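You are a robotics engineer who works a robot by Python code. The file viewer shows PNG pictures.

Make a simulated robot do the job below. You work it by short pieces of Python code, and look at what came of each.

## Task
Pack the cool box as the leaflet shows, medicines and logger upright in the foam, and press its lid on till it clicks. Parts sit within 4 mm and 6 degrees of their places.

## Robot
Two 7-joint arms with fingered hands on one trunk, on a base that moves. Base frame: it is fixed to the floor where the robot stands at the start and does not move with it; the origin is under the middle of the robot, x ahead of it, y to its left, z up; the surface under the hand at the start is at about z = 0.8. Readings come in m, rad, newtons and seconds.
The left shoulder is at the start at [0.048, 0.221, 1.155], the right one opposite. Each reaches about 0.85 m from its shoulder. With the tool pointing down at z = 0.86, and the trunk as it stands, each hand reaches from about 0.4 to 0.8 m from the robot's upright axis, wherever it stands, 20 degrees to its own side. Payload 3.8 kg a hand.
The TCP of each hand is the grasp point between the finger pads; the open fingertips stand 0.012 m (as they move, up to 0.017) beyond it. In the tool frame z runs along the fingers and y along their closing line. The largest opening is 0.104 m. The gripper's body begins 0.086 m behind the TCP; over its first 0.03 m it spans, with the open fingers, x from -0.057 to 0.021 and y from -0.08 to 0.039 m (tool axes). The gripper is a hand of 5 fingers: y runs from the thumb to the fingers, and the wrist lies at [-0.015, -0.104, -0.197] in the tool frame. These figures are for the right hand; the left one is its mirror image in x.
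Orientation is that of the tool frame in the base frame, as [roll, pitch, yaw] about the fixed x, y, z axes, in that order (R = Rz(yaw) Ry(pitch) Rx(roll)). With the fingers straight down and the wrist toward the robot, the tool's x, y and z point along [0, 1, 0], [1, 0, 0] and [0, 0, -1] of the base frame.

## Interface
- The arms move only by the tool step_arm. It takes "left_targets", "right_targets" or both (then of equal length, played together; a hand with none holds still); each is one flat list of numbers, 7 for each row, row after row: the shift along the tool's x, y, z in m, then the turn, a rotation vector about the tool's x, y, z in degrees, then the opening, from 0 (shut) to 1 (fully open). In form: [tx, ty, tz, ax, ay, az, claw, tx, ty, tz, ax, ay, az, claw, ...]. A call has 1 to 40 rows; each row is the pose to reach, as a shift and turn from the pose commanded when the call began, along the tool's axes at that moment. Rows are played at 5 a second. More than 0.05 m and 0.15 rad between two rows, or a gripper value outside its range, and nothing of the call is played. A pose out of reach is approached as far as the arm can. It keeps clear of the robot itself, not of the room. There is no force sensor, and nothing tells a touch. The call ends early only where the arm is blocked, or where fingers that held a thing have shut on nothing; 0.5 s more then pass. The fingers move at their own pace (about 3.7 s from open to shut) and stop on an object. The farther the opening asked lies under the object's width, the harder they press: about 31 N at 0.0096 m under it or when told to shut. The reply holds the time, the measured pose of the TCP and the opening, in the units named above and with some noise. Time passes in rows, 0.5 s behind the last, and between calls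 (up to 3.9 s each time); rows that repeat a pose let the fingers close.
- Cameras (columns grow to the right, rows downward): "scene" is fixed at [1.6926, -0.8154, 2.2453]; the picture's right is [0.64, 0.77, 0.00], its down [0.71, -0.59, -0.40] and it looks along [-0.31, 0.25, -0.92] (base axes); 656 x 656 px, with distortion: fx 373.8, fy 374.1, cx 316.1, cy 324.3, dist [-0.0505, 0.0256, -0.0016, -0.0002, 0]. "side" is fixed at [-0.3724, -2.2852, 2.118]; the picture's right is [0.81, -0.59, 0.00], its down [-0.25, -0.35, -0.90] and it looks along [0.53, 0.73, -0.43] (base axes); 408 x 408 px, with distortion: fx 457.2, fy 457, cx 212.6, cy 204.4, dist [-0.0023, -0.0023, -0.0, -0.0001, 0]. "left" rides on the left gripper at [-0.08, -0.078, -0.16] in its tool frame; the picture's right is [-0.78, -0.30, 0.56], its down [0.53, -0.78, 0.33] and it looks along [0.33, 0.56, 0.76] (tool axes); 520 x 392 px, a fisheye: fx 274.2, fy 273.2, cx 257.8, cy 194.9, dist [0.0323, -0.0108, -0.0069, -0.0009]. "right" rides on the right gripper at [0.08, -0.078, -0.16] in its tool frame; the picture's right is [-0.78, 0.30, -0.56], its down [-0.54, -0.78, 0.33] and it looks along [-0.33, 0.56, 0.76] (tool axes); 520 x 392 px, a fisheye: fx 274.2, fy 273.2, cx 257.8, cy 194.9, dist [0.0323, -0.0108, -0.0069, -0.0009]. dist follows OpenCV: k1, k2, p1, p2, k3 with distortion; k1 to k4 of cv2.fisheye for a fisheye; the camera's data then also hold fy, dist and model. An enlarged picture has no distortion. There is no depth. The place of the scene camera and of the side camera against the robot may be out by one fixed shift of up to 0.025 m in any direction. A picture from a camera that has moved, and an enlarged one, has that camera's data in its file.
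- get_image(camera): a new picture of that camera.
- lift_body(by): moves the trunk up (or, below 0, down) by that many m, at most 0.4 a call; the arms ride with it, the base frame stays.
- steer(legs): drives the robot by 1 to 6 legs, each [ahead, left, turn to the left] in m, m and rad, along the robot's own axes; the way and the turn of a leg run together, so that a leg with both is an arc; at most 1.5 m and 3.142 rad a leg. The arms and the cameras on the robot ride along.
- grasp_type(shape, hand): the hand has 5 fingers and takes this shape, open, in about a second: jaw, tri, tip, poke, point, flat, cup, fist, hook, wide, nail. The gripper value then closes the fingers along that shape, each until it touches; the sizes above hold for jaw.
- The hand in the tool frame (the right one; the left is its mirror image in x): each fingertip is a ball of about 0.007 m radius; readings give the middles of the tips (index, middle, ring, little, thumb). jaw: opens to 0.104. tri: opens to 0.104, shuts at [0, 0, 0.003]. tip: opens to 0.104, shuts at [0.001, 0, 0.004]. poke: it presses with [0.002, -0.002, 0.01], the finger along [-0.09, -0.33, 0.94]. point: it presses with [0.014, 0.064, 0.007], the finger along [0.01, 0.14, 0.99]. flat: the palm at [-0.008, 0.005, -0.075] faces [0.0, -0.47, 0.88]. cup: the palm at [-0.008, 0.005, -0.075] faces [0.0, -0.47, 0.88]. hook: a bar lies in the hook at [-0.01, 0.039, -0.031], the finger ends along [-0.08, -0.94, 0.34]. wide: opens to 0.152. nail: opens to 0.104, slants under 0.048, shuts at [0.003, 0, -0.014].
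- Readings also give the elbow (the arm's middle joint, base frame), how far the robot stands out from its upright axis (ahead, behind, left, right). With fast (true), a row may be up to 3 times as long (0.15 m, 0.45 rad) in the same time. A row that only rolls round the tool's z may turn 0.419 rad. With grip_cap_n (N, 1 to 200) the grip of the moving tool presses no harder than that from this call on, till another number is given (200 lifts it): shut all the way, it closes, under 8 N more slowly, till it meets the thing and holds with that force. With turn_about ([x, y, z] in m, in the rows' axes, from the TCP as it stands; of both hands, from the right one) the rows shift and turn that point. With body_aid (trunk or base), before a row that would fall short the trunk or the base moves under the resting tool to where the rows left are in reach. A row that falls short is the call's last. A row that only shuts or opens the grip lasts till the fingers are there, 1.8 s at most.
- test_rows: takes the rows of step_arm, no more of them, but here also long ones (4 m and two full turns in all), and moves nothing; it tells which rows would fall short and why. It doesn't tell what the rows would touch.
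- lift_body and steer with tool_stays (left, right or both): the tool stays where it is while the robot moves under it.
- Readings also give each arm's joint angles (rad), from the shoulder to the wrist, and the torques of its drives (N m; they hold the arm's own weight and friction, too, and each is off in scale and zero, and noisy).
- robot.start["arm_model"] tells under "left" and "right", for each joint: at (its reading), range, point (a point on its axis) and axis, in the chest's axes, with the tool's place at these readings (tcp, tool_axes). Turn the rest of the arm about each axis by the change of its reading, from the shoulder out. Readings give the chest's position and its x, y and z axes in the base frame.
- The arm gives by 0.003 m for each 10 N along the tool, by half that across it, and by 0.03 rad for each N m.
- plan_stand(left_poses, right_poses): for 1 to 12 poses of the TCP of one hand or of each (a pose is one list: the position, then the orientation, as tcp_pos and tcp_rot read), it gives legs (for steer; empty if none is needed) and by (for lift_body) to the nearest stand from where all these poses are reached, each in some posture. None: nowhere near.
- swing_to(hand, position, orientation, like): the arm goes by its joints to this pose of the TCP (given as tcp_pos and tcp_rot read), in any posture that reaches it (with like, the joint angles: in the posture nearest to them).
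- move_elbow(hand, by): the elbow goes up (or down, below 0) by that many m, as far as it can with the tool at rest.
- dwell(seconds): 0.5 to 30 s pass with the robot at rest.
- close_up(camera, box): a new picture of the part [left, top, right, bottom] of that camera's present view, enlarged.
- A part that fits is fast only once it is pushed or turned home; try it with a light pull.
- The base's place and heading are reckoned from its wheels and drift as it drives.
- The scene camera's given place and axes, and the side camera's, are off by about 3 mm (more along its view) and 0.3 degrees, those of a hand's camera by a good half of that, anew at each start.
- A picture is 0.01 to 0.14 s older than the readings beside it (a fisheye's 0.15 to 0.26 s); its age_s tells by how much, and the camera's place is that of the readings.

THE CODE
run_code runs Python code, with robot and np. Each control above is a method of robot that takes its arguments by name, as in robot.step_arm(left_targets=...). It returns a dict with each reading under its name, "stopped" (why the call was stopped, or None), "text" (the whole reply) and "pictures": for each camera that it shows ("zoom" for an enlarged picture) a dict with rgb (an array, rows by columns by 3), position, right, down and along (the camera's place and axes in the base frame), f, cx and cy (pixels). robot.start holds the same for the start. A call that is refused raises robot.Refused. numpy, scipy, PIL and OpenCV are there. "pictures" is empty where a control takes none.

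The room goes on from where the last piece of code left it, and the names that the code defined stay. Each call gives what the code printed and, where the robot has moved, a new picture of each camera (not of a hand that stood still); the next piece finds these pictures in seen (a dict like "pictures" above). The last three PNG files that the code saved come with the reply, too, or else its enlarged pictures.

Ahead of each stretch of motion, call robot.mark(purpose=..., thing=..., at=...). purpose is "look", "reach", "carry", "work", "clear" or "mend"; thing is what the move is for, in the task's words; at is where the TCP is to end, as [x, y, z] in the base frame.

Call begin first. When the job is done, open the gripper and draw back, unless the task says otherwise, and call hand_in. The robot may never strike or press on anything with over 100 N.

Request:
begin()

```text
The code runs in /workdir/runs/start0.
clock: 0.0
left_tcp_pos: [0.4815, 0.2488, 1.1391]
left_tcp_rot: [-3.141, -0.001, 1.571]
left_grip_width: 0.1035
left_shape: jaw
left_fingertips: [[-0.0054, 0.0579, 0.0036], [0.011, 0.0588, 0.005], [0.0283, 0.0605, -0.0007], [0.043, 0.0579, -0.0195], [0.0001, -0.0585, 0.0018]]
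left_joint angles: [1.216, 0.808, -0.363, 2.032, 1.002, -2.011, 0.641]
left_joint torques: [12.9, 2.76, 4.83, 1.11, -0.53, 0.59, 0.08]
left_elbow: [0.2447, 0.425, 1.0817]
right_tcp_pos: [0.5285, -0.2492, 1.0619]
right_tcp_rot: [3.139, 0.001, 1.57]
right_grip_width: 0.1039
right_shape: jaw
right_fingertips: [[0.0071, 0.0584, 0.0033], [-0.0102, 0.0584, 0.0046], [-0.0283, 0.0594, -0.0005], [-0.043, 0.0573, -0.0193], [-0.0001, -0.0588, 0.0014]]
right_joint angles: [1.26, 1.021, -0.731, 1.97, -2.08, 1.604, -2.429]
right_joint torques: [14.16, 2.94, 7.54, 0.9, -0.68, -0.62, 0.04]
right_elbow: [0.2148, -0.4611, 1.1018]
trunk travel left (down, up): [-0.232, 0.224]
robot x, y, heading: [-0.001, 0.0037, -0.001]
stands out: [0.605, 0.316, 0.505, 0.539]
chest position: [0.0088, 0.0005, 1.1606]
chest axes: [[0.9912, 0.0, -0.1327], [0.0, 1.0, 0.0], [0.1327, 0.0, 0.9912]]
at 0 s; pictures: scene, right, left, side
```

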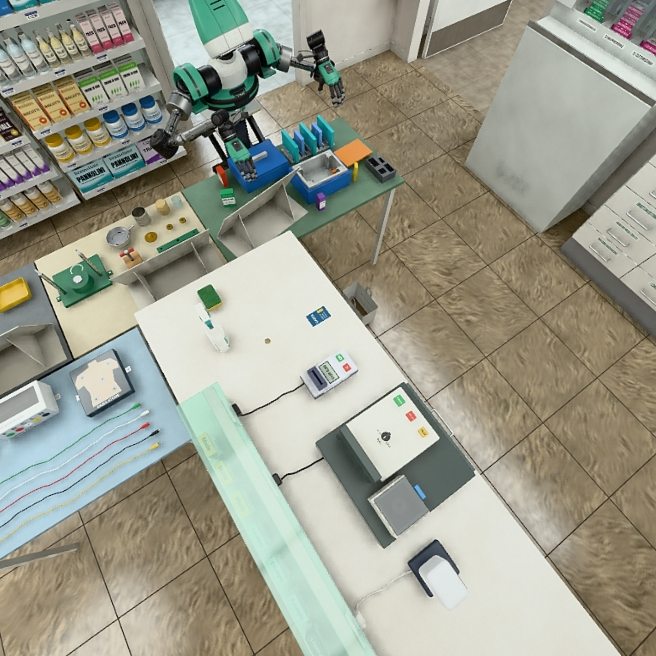

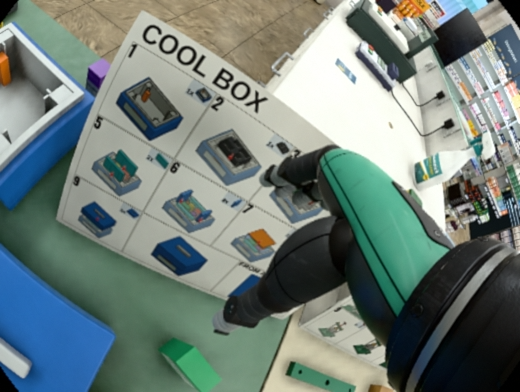

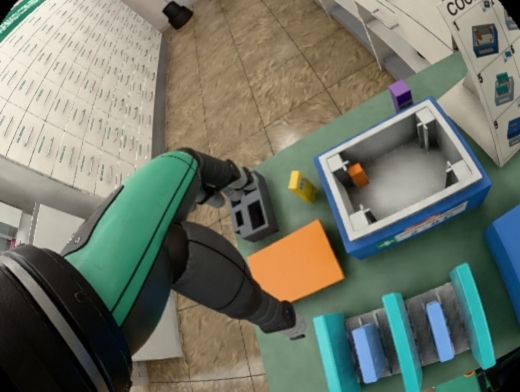

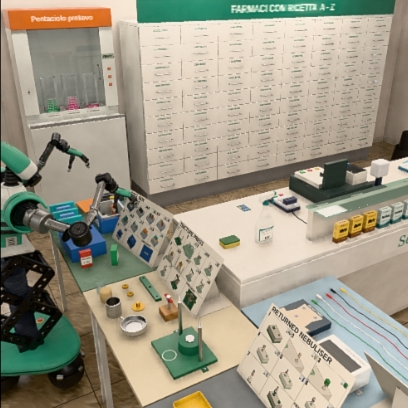

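```python
from PIL import Image
import cv2, json
print(robot.start.keys())
def save(p,name):
    Image.fromarray(p['rgb']).save(name)
r=robot.close_up(camera='right',box=[50,0,350,320]); z=r['pictures']['zoom']; save(z,'a.png'); print({k:v for k,v in z.items() if k!='rgb'}, z['rgb'].shape)
r=robot.close_up(camera='scene',box=[200,100,420,280]); z=r['pictures']['zoom']; save(z,'b.png'); print({k:v for k,v in z.items() if k!='rgb'}, z['rgb'].shape)
r=robot.close_up(camera='side',box=[100,180,190,280]); z=r['pictures']['zoom']; save(z,'c.png'); print({k:v for k,v in z.items() if k!='rgb'}, z['rgb'].shape)
print(r['text'])
print(robot.start['arm_model'])
```

```text
dict_keys(['stopped', 'text', 'clock', 'left_tcp_pos', 'left_tcp_rot', 'left_grip_width', 'left_shape', 'left_fingertips', 'left_joint angles', 'left_joint torques', 'left_elbow', 'right_tcp_pos', 'right_tcp_rot', 'right_grip_width', 'right_shape', 'right_fingertips', 'right_joint angles', 'right_joint torques', 'right_elbow', 'trunk travel left (down, up)', 'robot x, y, heading', 'stands out', 'chest position', 'chest axes', 'pictures', 'arm_model'])
{'position': array([ 0.4516, -0.1697,  1.2214]), 'right': array([ 0.2976, -0.7765,  0.5554]), 'down': array([-0.7769, -0.5352, -0.3318]), 'along': array([ 0.5549, -0.3328, -0.7625]), 'f': 297.0, 'cx': 376.5, 'cy': 336.9, 'age_s': 0.179} (520, 520, 3)
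{'position': array([ 1.6926, -0.8154,  2.2453]), 'right': array([0.6386, 0.7696, 0.    ]), 'down': array([ 0.7057, -0.5856, -0.3988]), 'along': array([-0.3069,  0.2547, -0.917 ]), 'f': 1097.0, 'cx': 346.0, 'cy': 726.7, 'age_s': 0.099} (656, 656, 3)
{'position': array([-0.3724, -2.2852,  2.118 ]), 'right': array([ 0.8078, -0.5894,  0.    ]), 'down': array([-0.2549, -0.3494, -0.9016]), 'along': array([ 0.5315,  0.7284, -0.4325]), 'f': 1863.9, 'cx': 479.5, 'cy': 99.4, 'age_s': 0.118} (408, 408, 3)
4.08 times; it has an f, cx and cy of its own
{'left': {'at': [1.21649, 0.80791, -0.36268, 2.03121, 1.00182, -2.0101, 0.64036], 'range': [[-1.15192, 2.96706], [-0.40143, 2.56563], [-2.56563, 2.56563], [0.03491, 2.51327], [-2.86234, 2.86234], [-2.00713, 2.00713], [-3.00197, 3.00197]], 'point': [[0.0397, 0.1521, 0.0002], [0.0397, 0.2211, 0.0002], [0.0965, 0.2844, -0.0208], [0.2457, 0.4249, -0.0464], [0.2931, 0.3841, 0.0428], [0.3417, 0.2635, 0.224], [0.3803, 0.2635, 0.1849]], 'axis': [[0.0, -1.0, 0.0], [0.3467, 0.0, 0.938], [-0.6481, -0.7228, 0.2396], [0.5109, -0.6461, -0.5671], [-0.2178, 0.5408, -0.8124], [-0.4253, -0.8018, -0.4197], [-0.7024, 0.0, 0.7118]], 'slides': [False, False, False, False, False, False, False], 'tcp': [0.4714, 0.2485, 0.0424], 'tool_axes': [[0.0001, 1.0, 0.0], [0.9912, -0.0001, 0.1326], [0.1326, 0.0, -0.9912]]}, 'right': {'at': [1.26065, 1.02137, -0.73094, 1.97083, -2.08096, 1.60431, -2.4295], 'range': [[-1.15192, 2.96706], [-0.40143, 2.56563], [-2.56563, 2.56563], [0.03491, 2.51327], [-2.86234, 2.86234], [-2.00713, 2.00713], [-3.00197, 3.00197]], 'point': [[0.0397, -0.1521, 0.0002], [0.0397, -0.2211, 0.0002], [0.0832, -0.2958, -0.0137], [0.2077, -0.4598, -0.0304], [0.2841, -0.4105, 0.0297], [0.3989, -0.2648, 0.1535], [0.4375, -0.2648, 0.1143]], 'axis': [[0.0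, -1.0, 0.0], [-0.3049, 0.0, -0.9524], [0.4973, -0.8528, -0.1592], [-0.4012, -0.3888, 0.8294], [0.5148, 0.6532, 0.5552], [-0.4653, 0.7568, -0.459], [0.7024, 0.0, -0.7118]], 'slides': [False, False, False, False, False, False, False], 'tcp': [0.5286, -0.2498, -0.0282], 'tool_axes': [[-0.0002, 1.0, -0.0001], [0.9912, 0.0002, 0.1326], [0.1326, -0.0001, -0.9912]]}}
at 0 s; pictures: a.png, b.png, c.png
```

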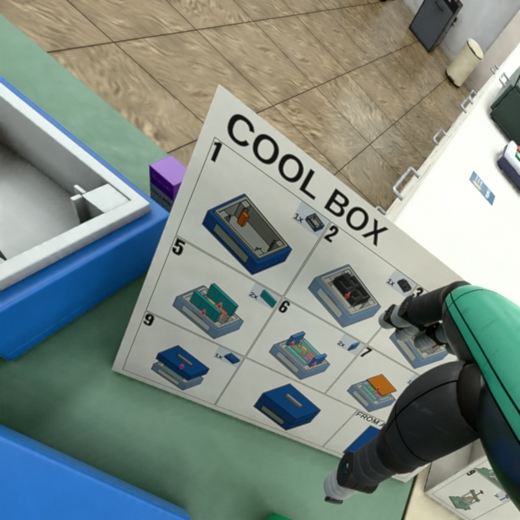

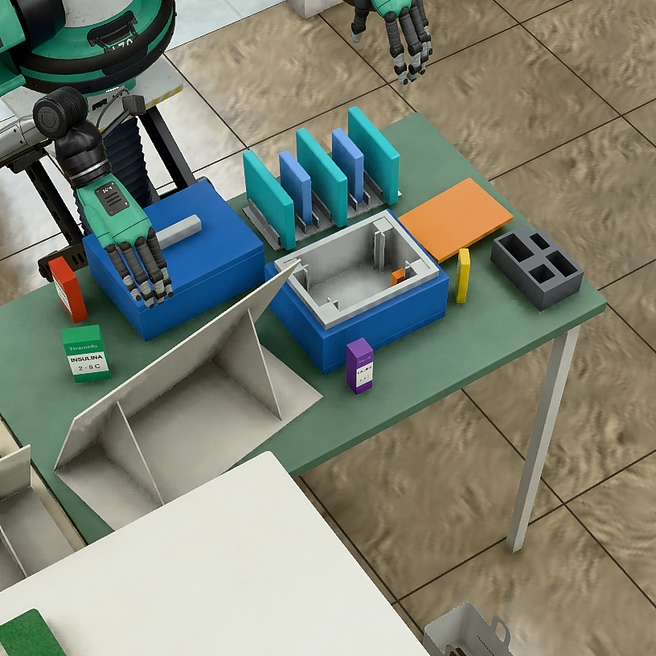

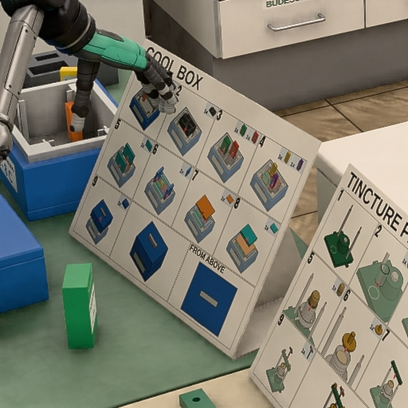

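```python
def zoom(cam,box,name,up=1):
    r=robot.close_up(camera=cam,box=box); z=r['pictures']['zoom']
    im=Image.fromarray(z['rgb'])
    if up!=1: im=im.resize((int(im.width*up),int(im.height*up)),Image.LANCZOS)
    im.save(name); return z
z1=zoom('side',[115,186,175,246],'a.png',2.4)
z2=zoom('right',[100,50,220,170],'b.png',1.8)
z3=zoom('right',[185,95,305,215],'c.png',1.8)
```

```text
at 0 s; pictures: a.png, b.png, c.png
```

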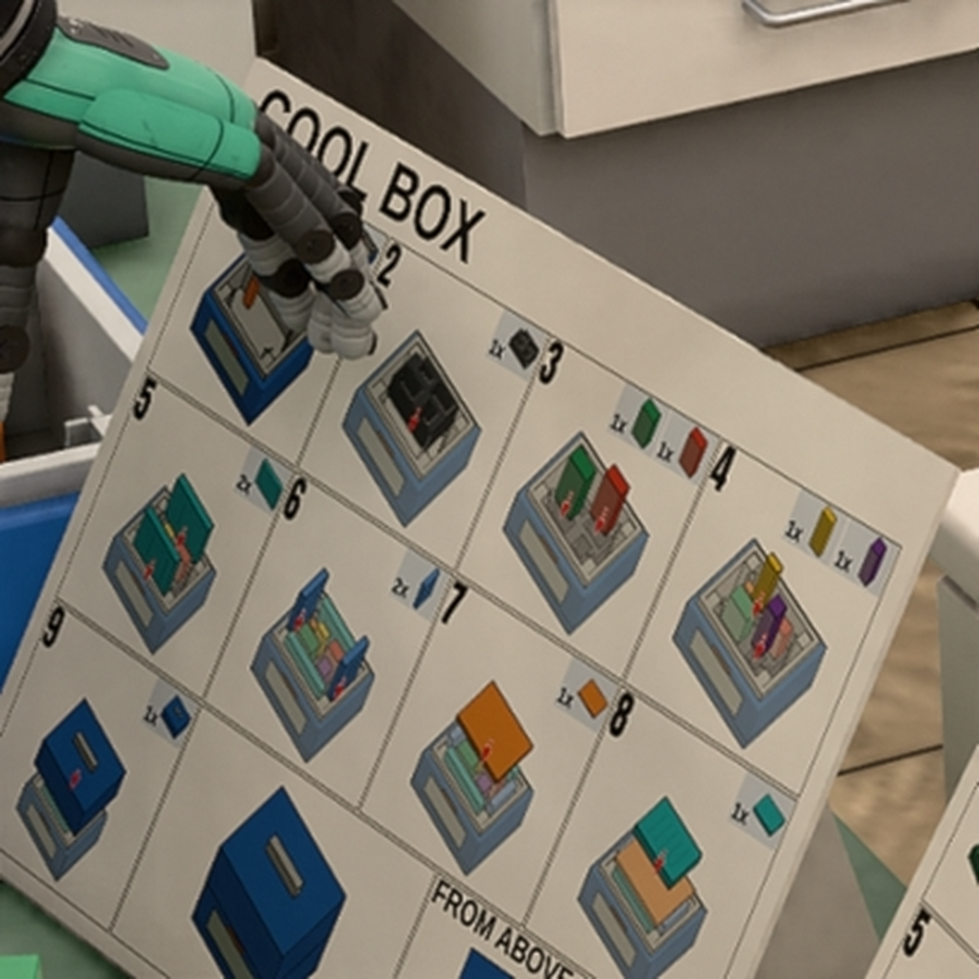

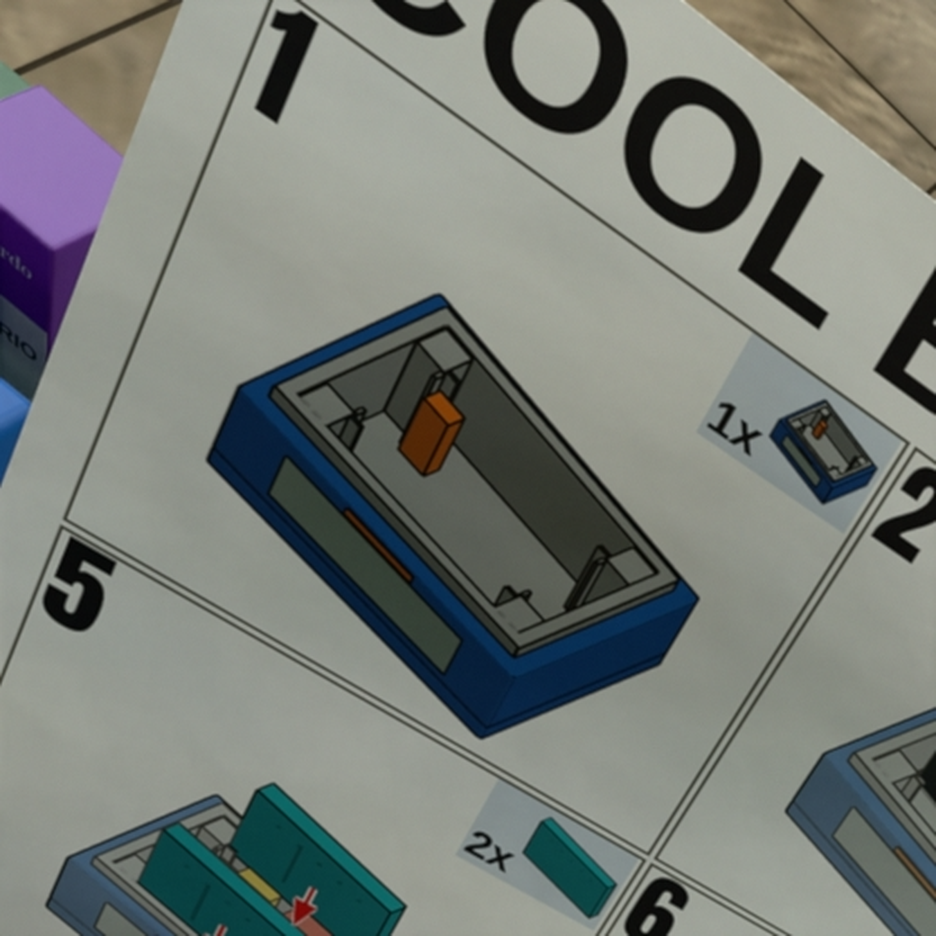

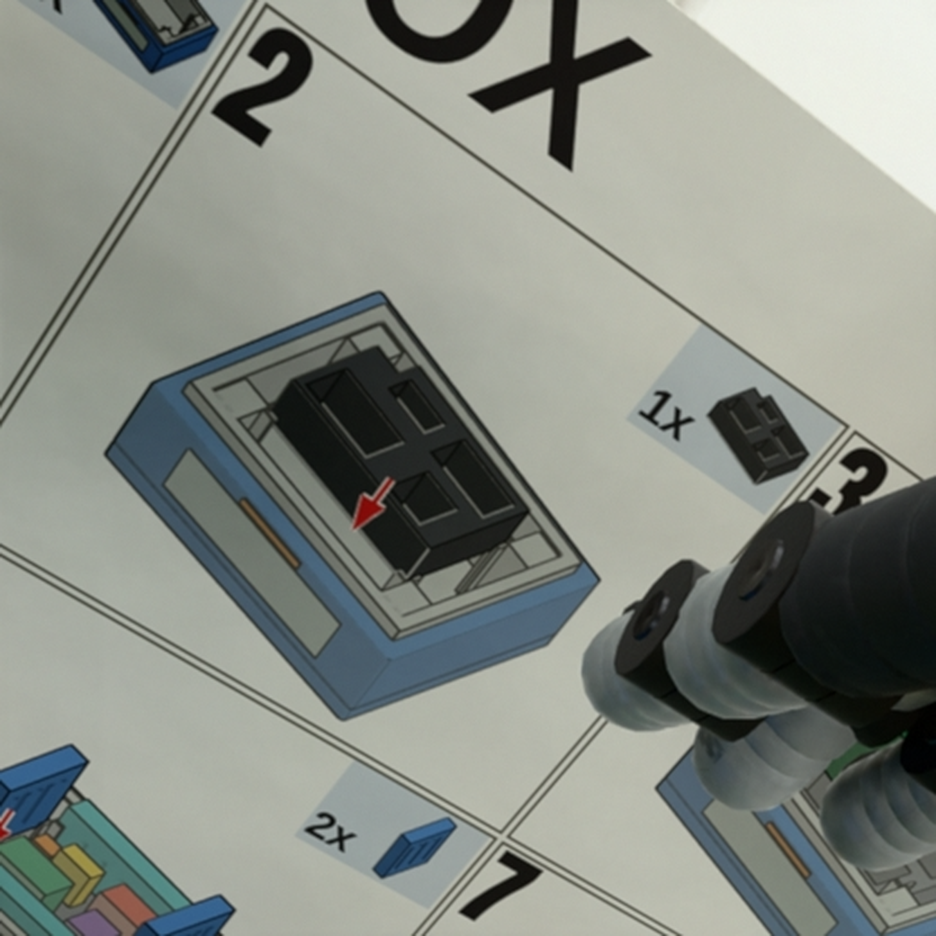

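```python
z1=zoom('right',[80,135,170,225],'a.png',1.8)
z2=zoom('right',[150,165,240,255],'b.png',1.8)
z3=zoom('right',[55,185,215,300],'c.png',1.8)
```

```text
at 0 s; pictures: a.png, b.png, c.png
```

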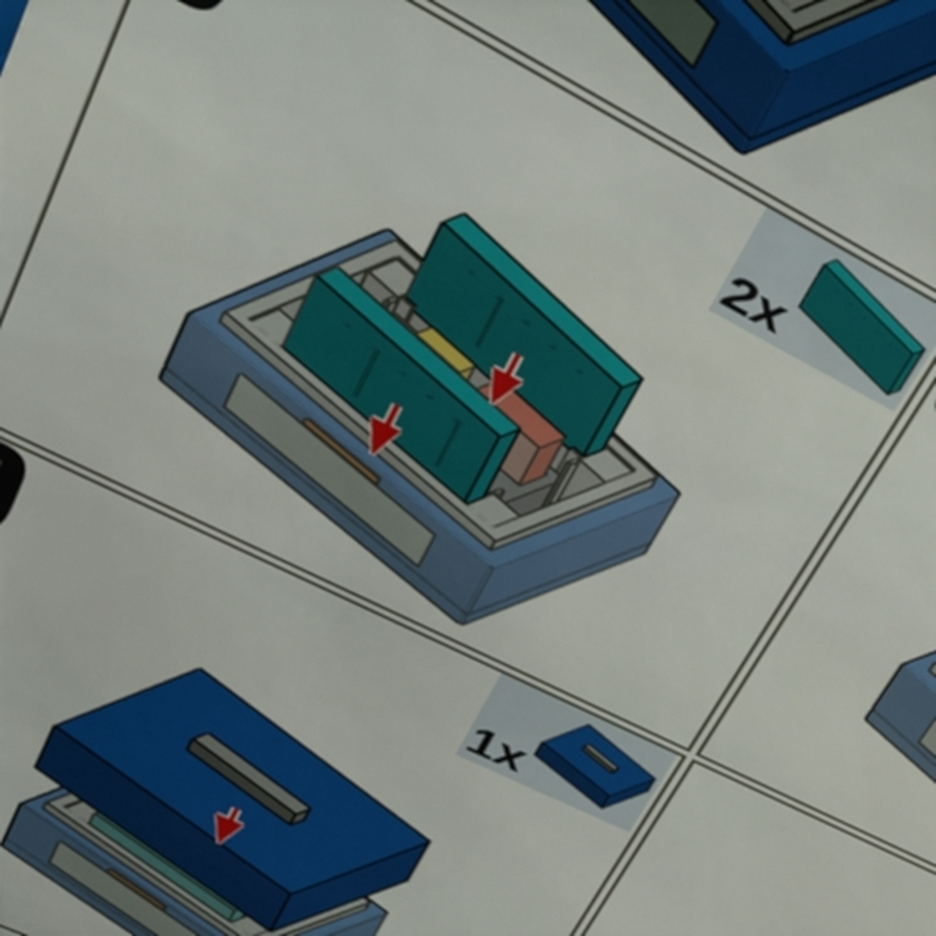

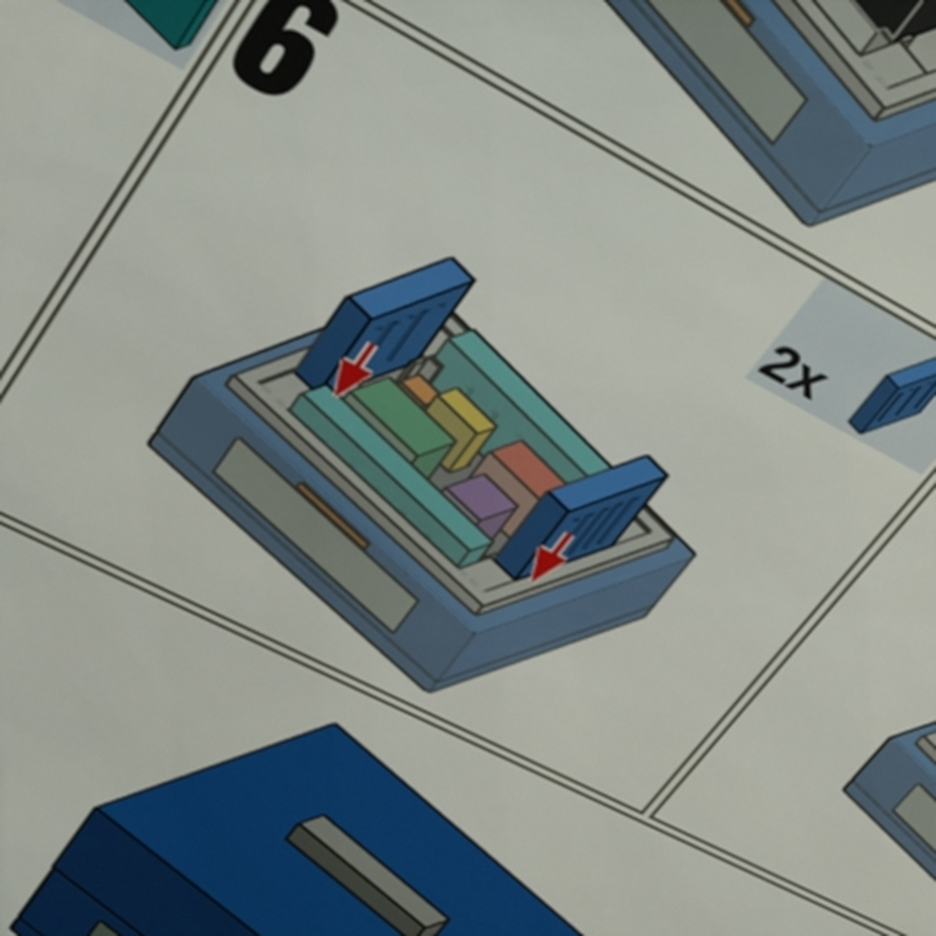

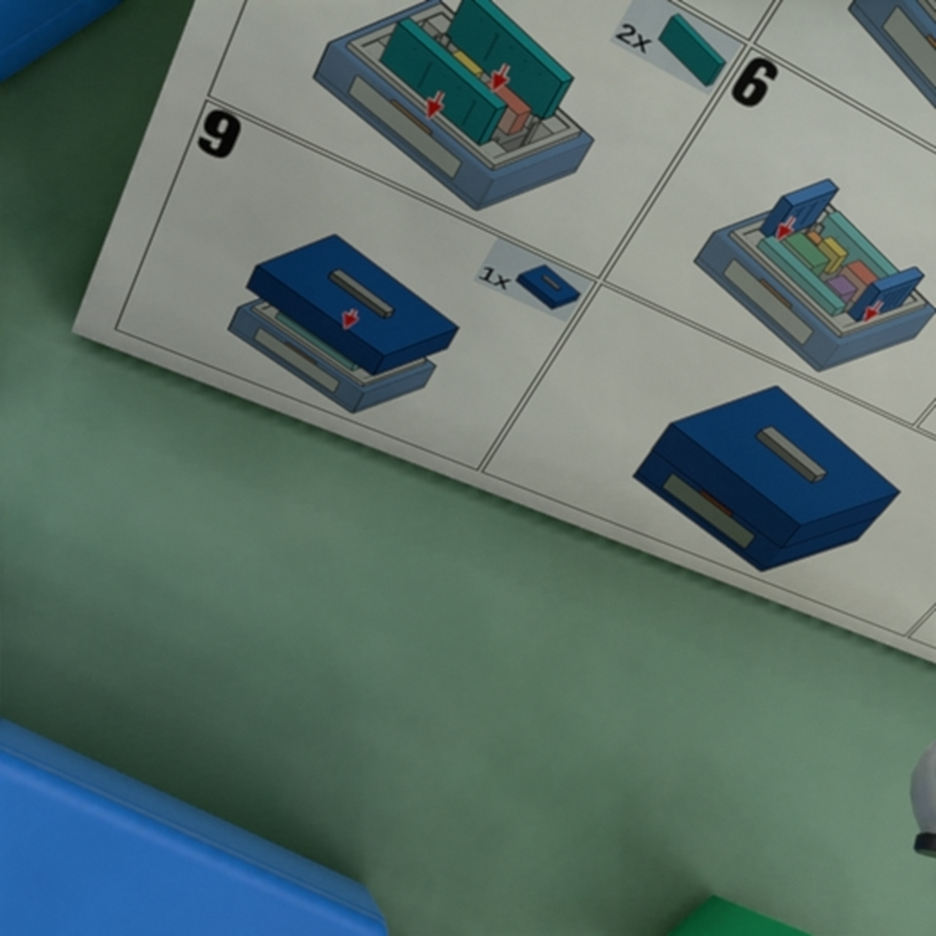

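```python
L_box=zoom('left',[300,80,500,280],'a.png',2)
L_foam=zoom('left',[210,150,350,310],'b.png',2)
L_rack=zoom('left',[305,230,505,392],'c.png',2)
for z in (L_box,L_foam,L_rack): print({k:v for k,v in z.items() if k!='rgb'}, z['rgb'].shape)
```

```text
{'position': array([0.4041, 0.1683, 1.2991]), 'right': array([-0.2968, -0.7761, -0.5565]), 'down': array([-0.7769,  0.5351, -0.3319]), 'along': array([ 0.5552,  0.3338, -0.7617]), 'f': 453.6, 'cx': -70.6, 'cy': 300.7, 'age_s': 0.192} (520, 520, 3)
{'position': array([0.4041, 0.1683, 1.2991]), 'right': array([-0.2968, -0.7761, -0.5565]), 'down': array([-0.7769,  0.5351, -0.3319]), 'along': array([ 0.5552,  0.3338, -0.7617]), 'f': 819.6, 'cx': 184.7, 'cy': 140.4, 'age_s': 0.192} (520, 520, 3)
{'position': array([0.4041, 0.1683, 1.2991]), 'right': array([-0.2968, -0.7761, -0.5565]), 'down': array([-0.7769,  0.5351, -0.3319]), 'along': array([ 0.5552,  0.3338, -0.7617]), 'f': 258.1, 'cx': -33.8, 'cy': -33.8, 'age_s': 0.192} (520, 520, 3)
at 0 s; pictures: a.png, b.png, c.png
```

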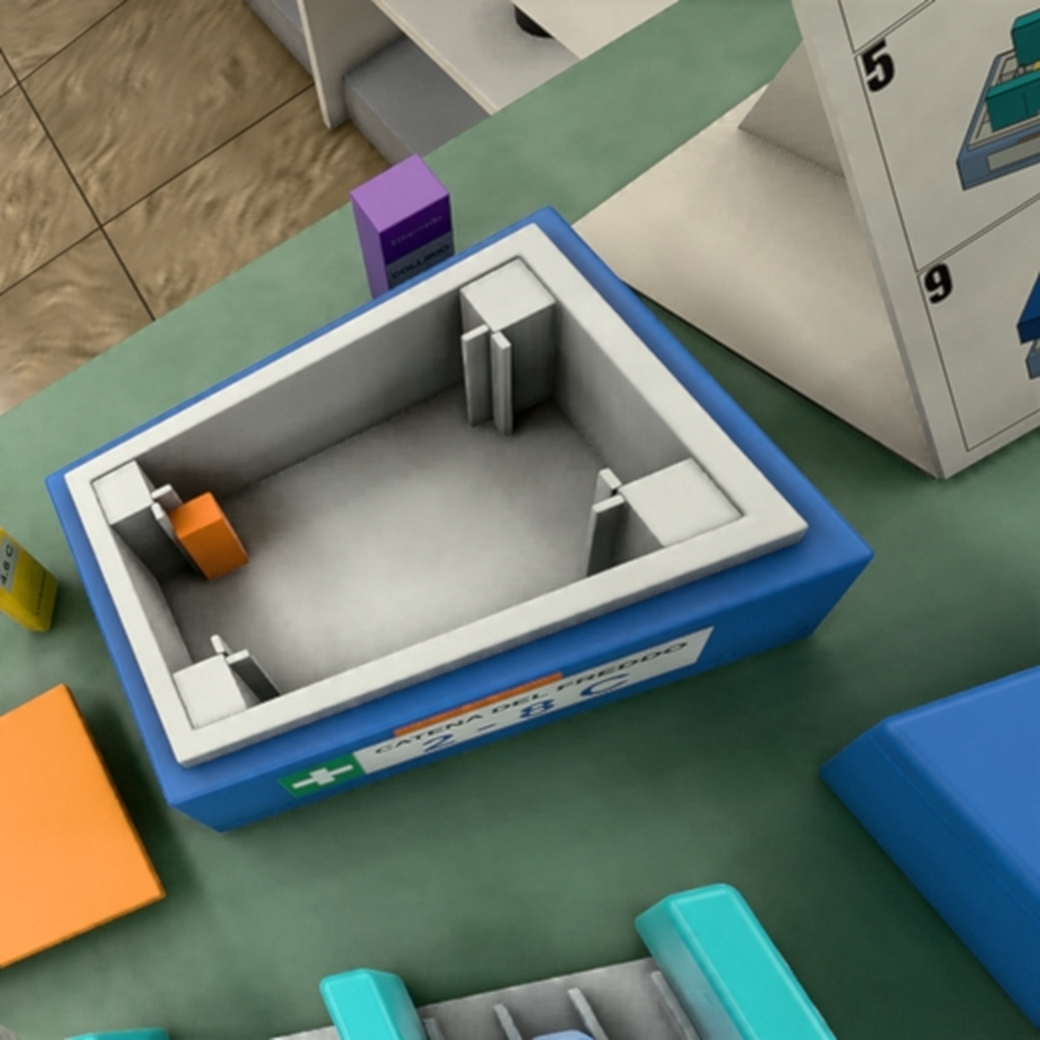

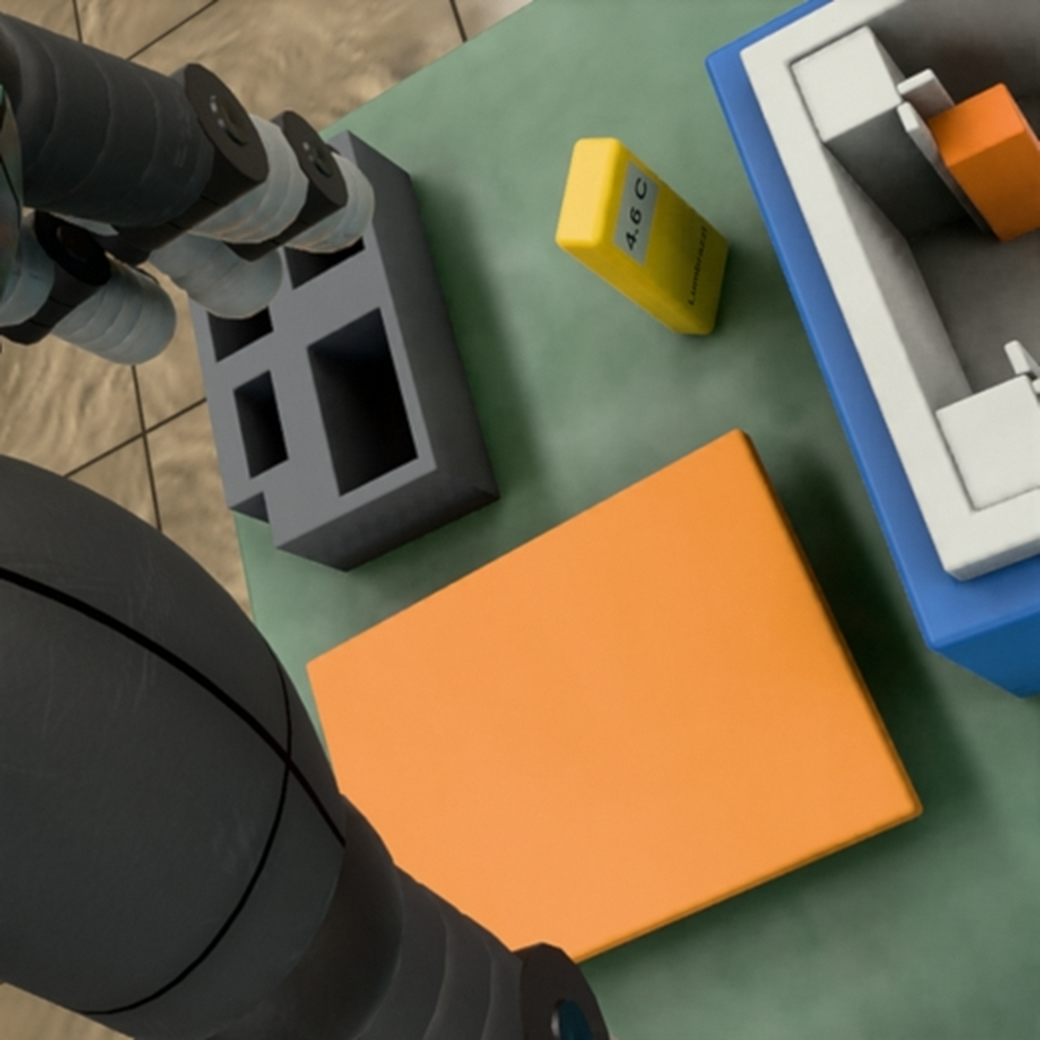

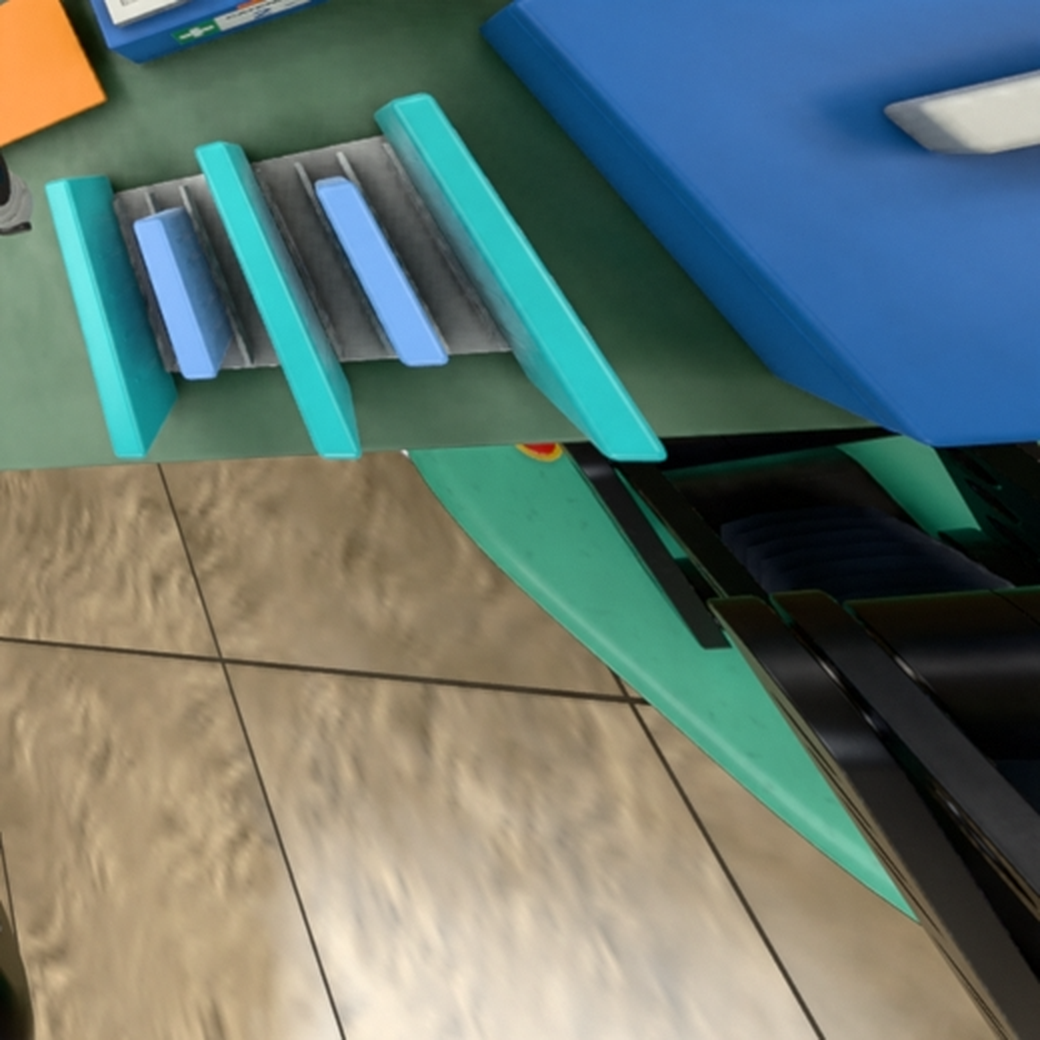

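```python
S_a=zoom('scene',[275,110,385,220],'a.png',1.6)
S_b=zoom('scene',[325,115,415,205],'b.png',1.6)
S_c=zoom('scene',[205,130,305,230],'c.png',1.6)
for z in (S_a,S_b,S_c): print({k:v for k,v in z.items() if k!='rgb'}, z['rgb'].shape)
```

```text
{'position': array([ 1.6926, -0.8154,  2.2453]), 'right': array([0.6386, 0.7696, 0.    ]), 'down': array([ 0.7057, -0.5856, -0.3988]), 'along': array([-0.3069,  0.2547, -0.917 ]), 'f': 2181.4, 'cx': 245.5, 'cy': 1265.5, 'age_s': 0.099} (656, 656, 3)
{'position': array([ 1.6926, -0.8154,  2.2453]), 'right': array([0.6386, 0.7696, 0.    ]), 'down': array([ 0.7057, -0.5856, -0.3988]), 'along': array([-0.3069,  0.2547, -0.917 ]), 'f': 2656.9, 'cx': -60.6, 'cy': 1506.5, 'age_s': 0.099} (656, 656, 3)
{'position': array([ 1.6926, -0.8154,  2.2453]), 'right': array([0.6386, 0.7696, 0.    ]), 'down': array([ 0.7057, -0.5856, -0.3988]), 'along': array([-0.3069,  0.2547, -0.917 ]), 'f': 2400.8, 'cx': 725.2, 'cy': 1262.5, 'age_s': 0.099} (656, 656, 3)
at 0 s; pictures: a.png, b.png, c.png
```

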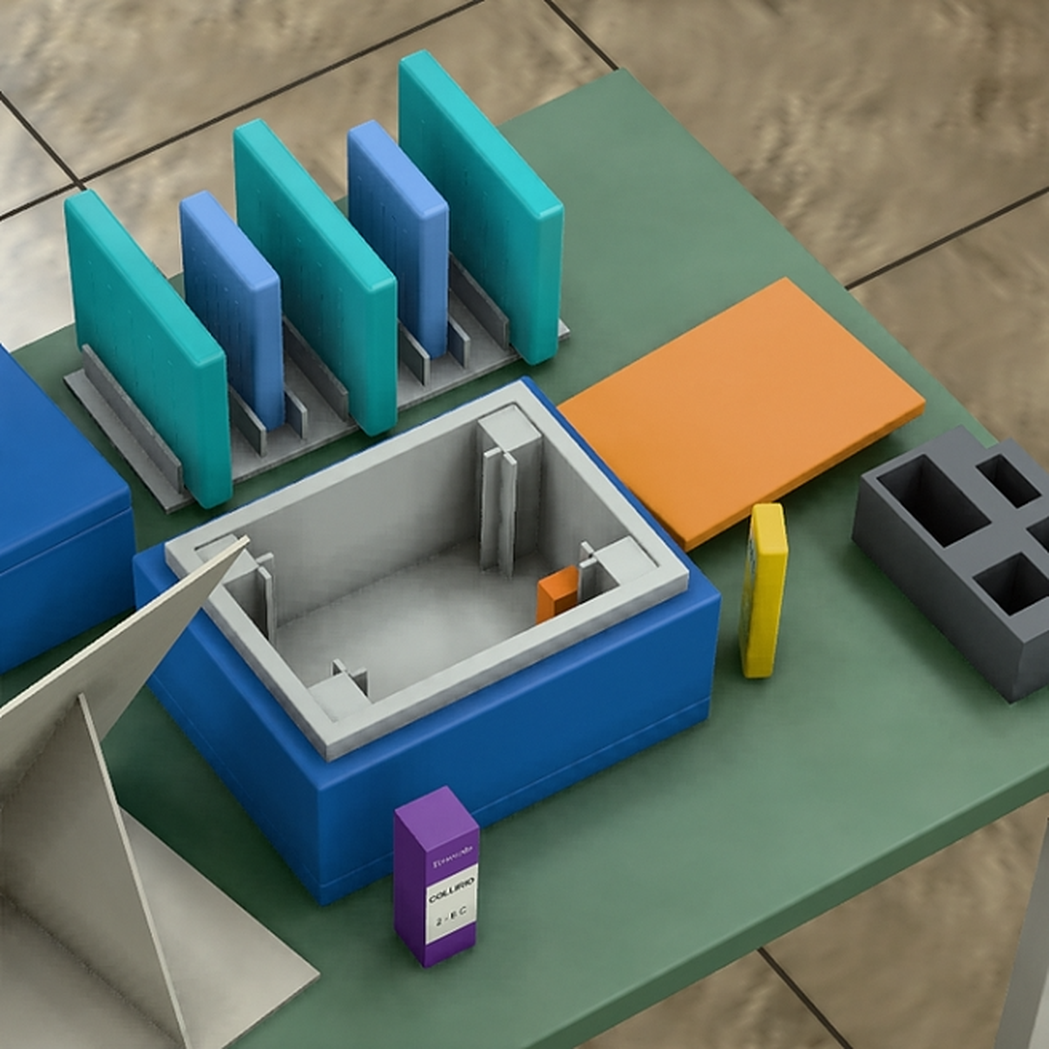

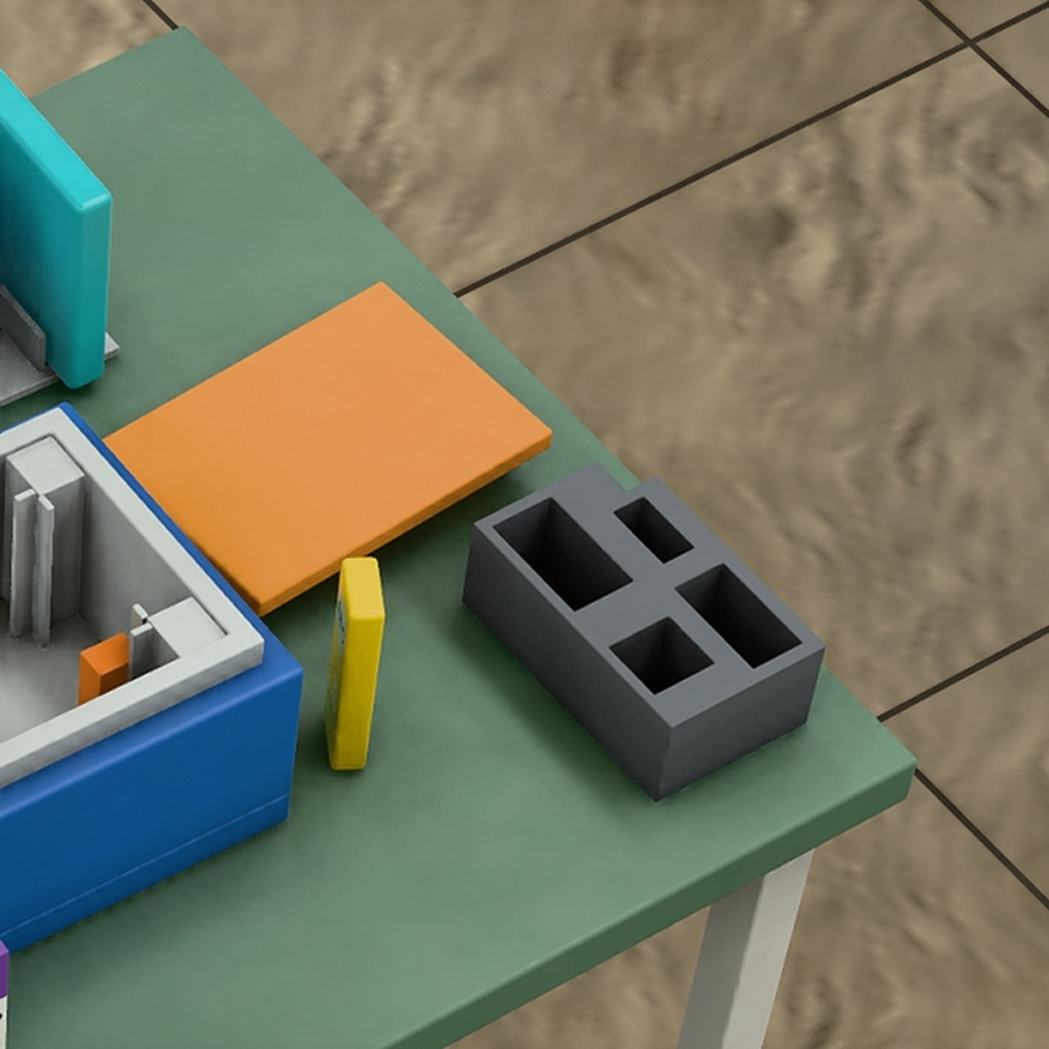

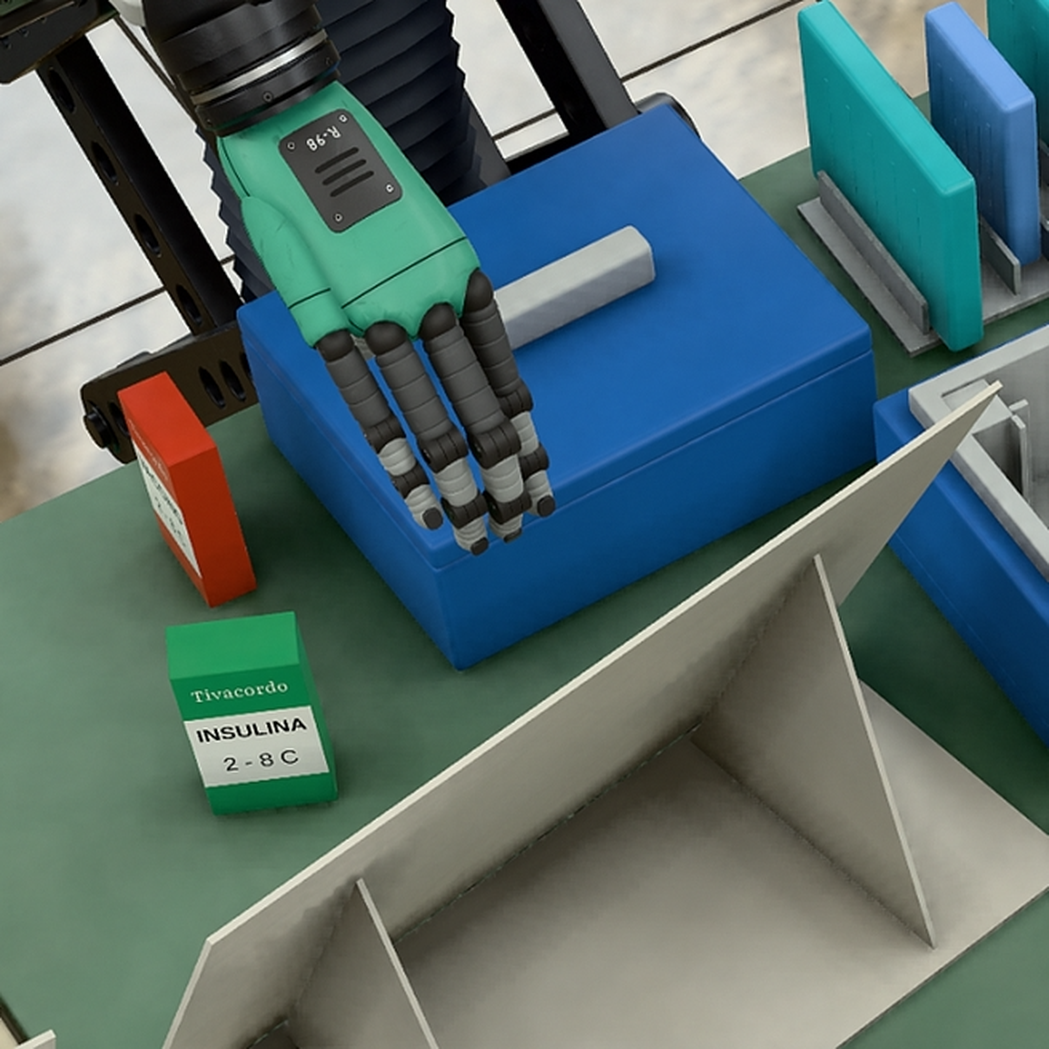

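```python
z1=zoom('right',[215,195,305,300],'a.png',1.8)
D_a=zoom('side',[45,175,125,255],'b.png',2.5)
D_b=zoom('side',[55,210,135,290],'c.png',2.5)
for z in (D_a,D_b): print({k:v for k,v in z.items() if k!='rgb'}, z['rgb'].shape)
for k,z in robot.start['pictures'].items(): print(k,{k:v for k,v in z.items() if k!='rgb'})
```

```text
{'position': array([-0.3724, -2.2852,  2.118 ]), 'right': array([ 0.8078, -0.5894,  0.    ]), 'down': array([-0.2549, -0.3494, -0.9016]), 'along': array([ 0.5315,  0.7284, -0.4325]), 'f': 2329.9, 'cx': 854.4, 'cy': 149.7, 'age_s': 0.118} (408, 408, 3)
{'position': array([-0.3724, -2.2852,  2.118 ]), 'right': array([ 0.8078, -0.5894,  0.    ]), 'down': array([-0.2549, -0.3494, -0.9016]), 'along': array([ 0.5315,  0.7284, -0.4325]), 'f': 2329.9, 'cx': 803.2, 'cy': -28.5, 'age_s': 0.118} (408, 408, 3)
scene {'position': array([ 1.6926, -0.8154,  2.2453]), 'right': array([0.6386, 0.7696, 0.    ]), 'down': array([ 0.7057, -0.5856, -0.3988]), 'along': array([-0.3069,  0.2547, -0.917 ]), 'f': 373.8, 'cx': 316.1, 'cy': 324.3, 'fy': 374.1, 'dist': array([-0.0505,  0.0256, -0.0016, -0.0002,  0.    ]), 'model': 'radial', 'age_s': 0.099}
right {'position': array([ 0.4516, -0.1697,  1.2214]), 'right': array([ 0.2976, -0.7765,  0.5554]), 'down': array([-0.7769, -0.5352, -0.3318]), 'along': array([ 0.5549, -0.3328, -0.7625]), 'f': 274.2, 'cx': 257.8, 'cy': 194.9, 'fy': 273.2, 'dist': array([ 0.0323, -0.0108, -0.0069, -0.0009]), 'model': 'fisheye', 'age_s': 0.179}
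left {'position': array([0.4041, 0.1683, 1.2991]), 'right': array([-0.2968, -0.7761, -0.5565]), 'down': array([-0.7769,  0.5351, -0.3319]), 'along': array([ 0.5552,  0.3338, -0.7617]), 'f': 274.2, 'cx': 257.8, 'cy': 194.9, 'fy': 273.2, 'dist': array([ 0.0323, -0.0108, -0.0069, -0.0009]), 'model': 'fisheye', 'age_s': 0.192}
side {'position': array([-0.3724, -2.2852,  2.118 ]), 'right': array([ 0.8078, -0.5894,  0.    ]), 'down': array([-0.2549, -0.3494, -0.9016]), 'along': array([ 0.5315,  0.7284, -0.4325]), 'f': 457.2, 'cx': 212.6, 'cy': 204.4, 'fy': 457.0, 'dist': array([-0.0023, -0.0023, -0.    , -0.0001,  0.    ]), 'model': 'radial', 'age_s': 0.118}
at 0 s; pictures: a.png, b.png, c.png
```

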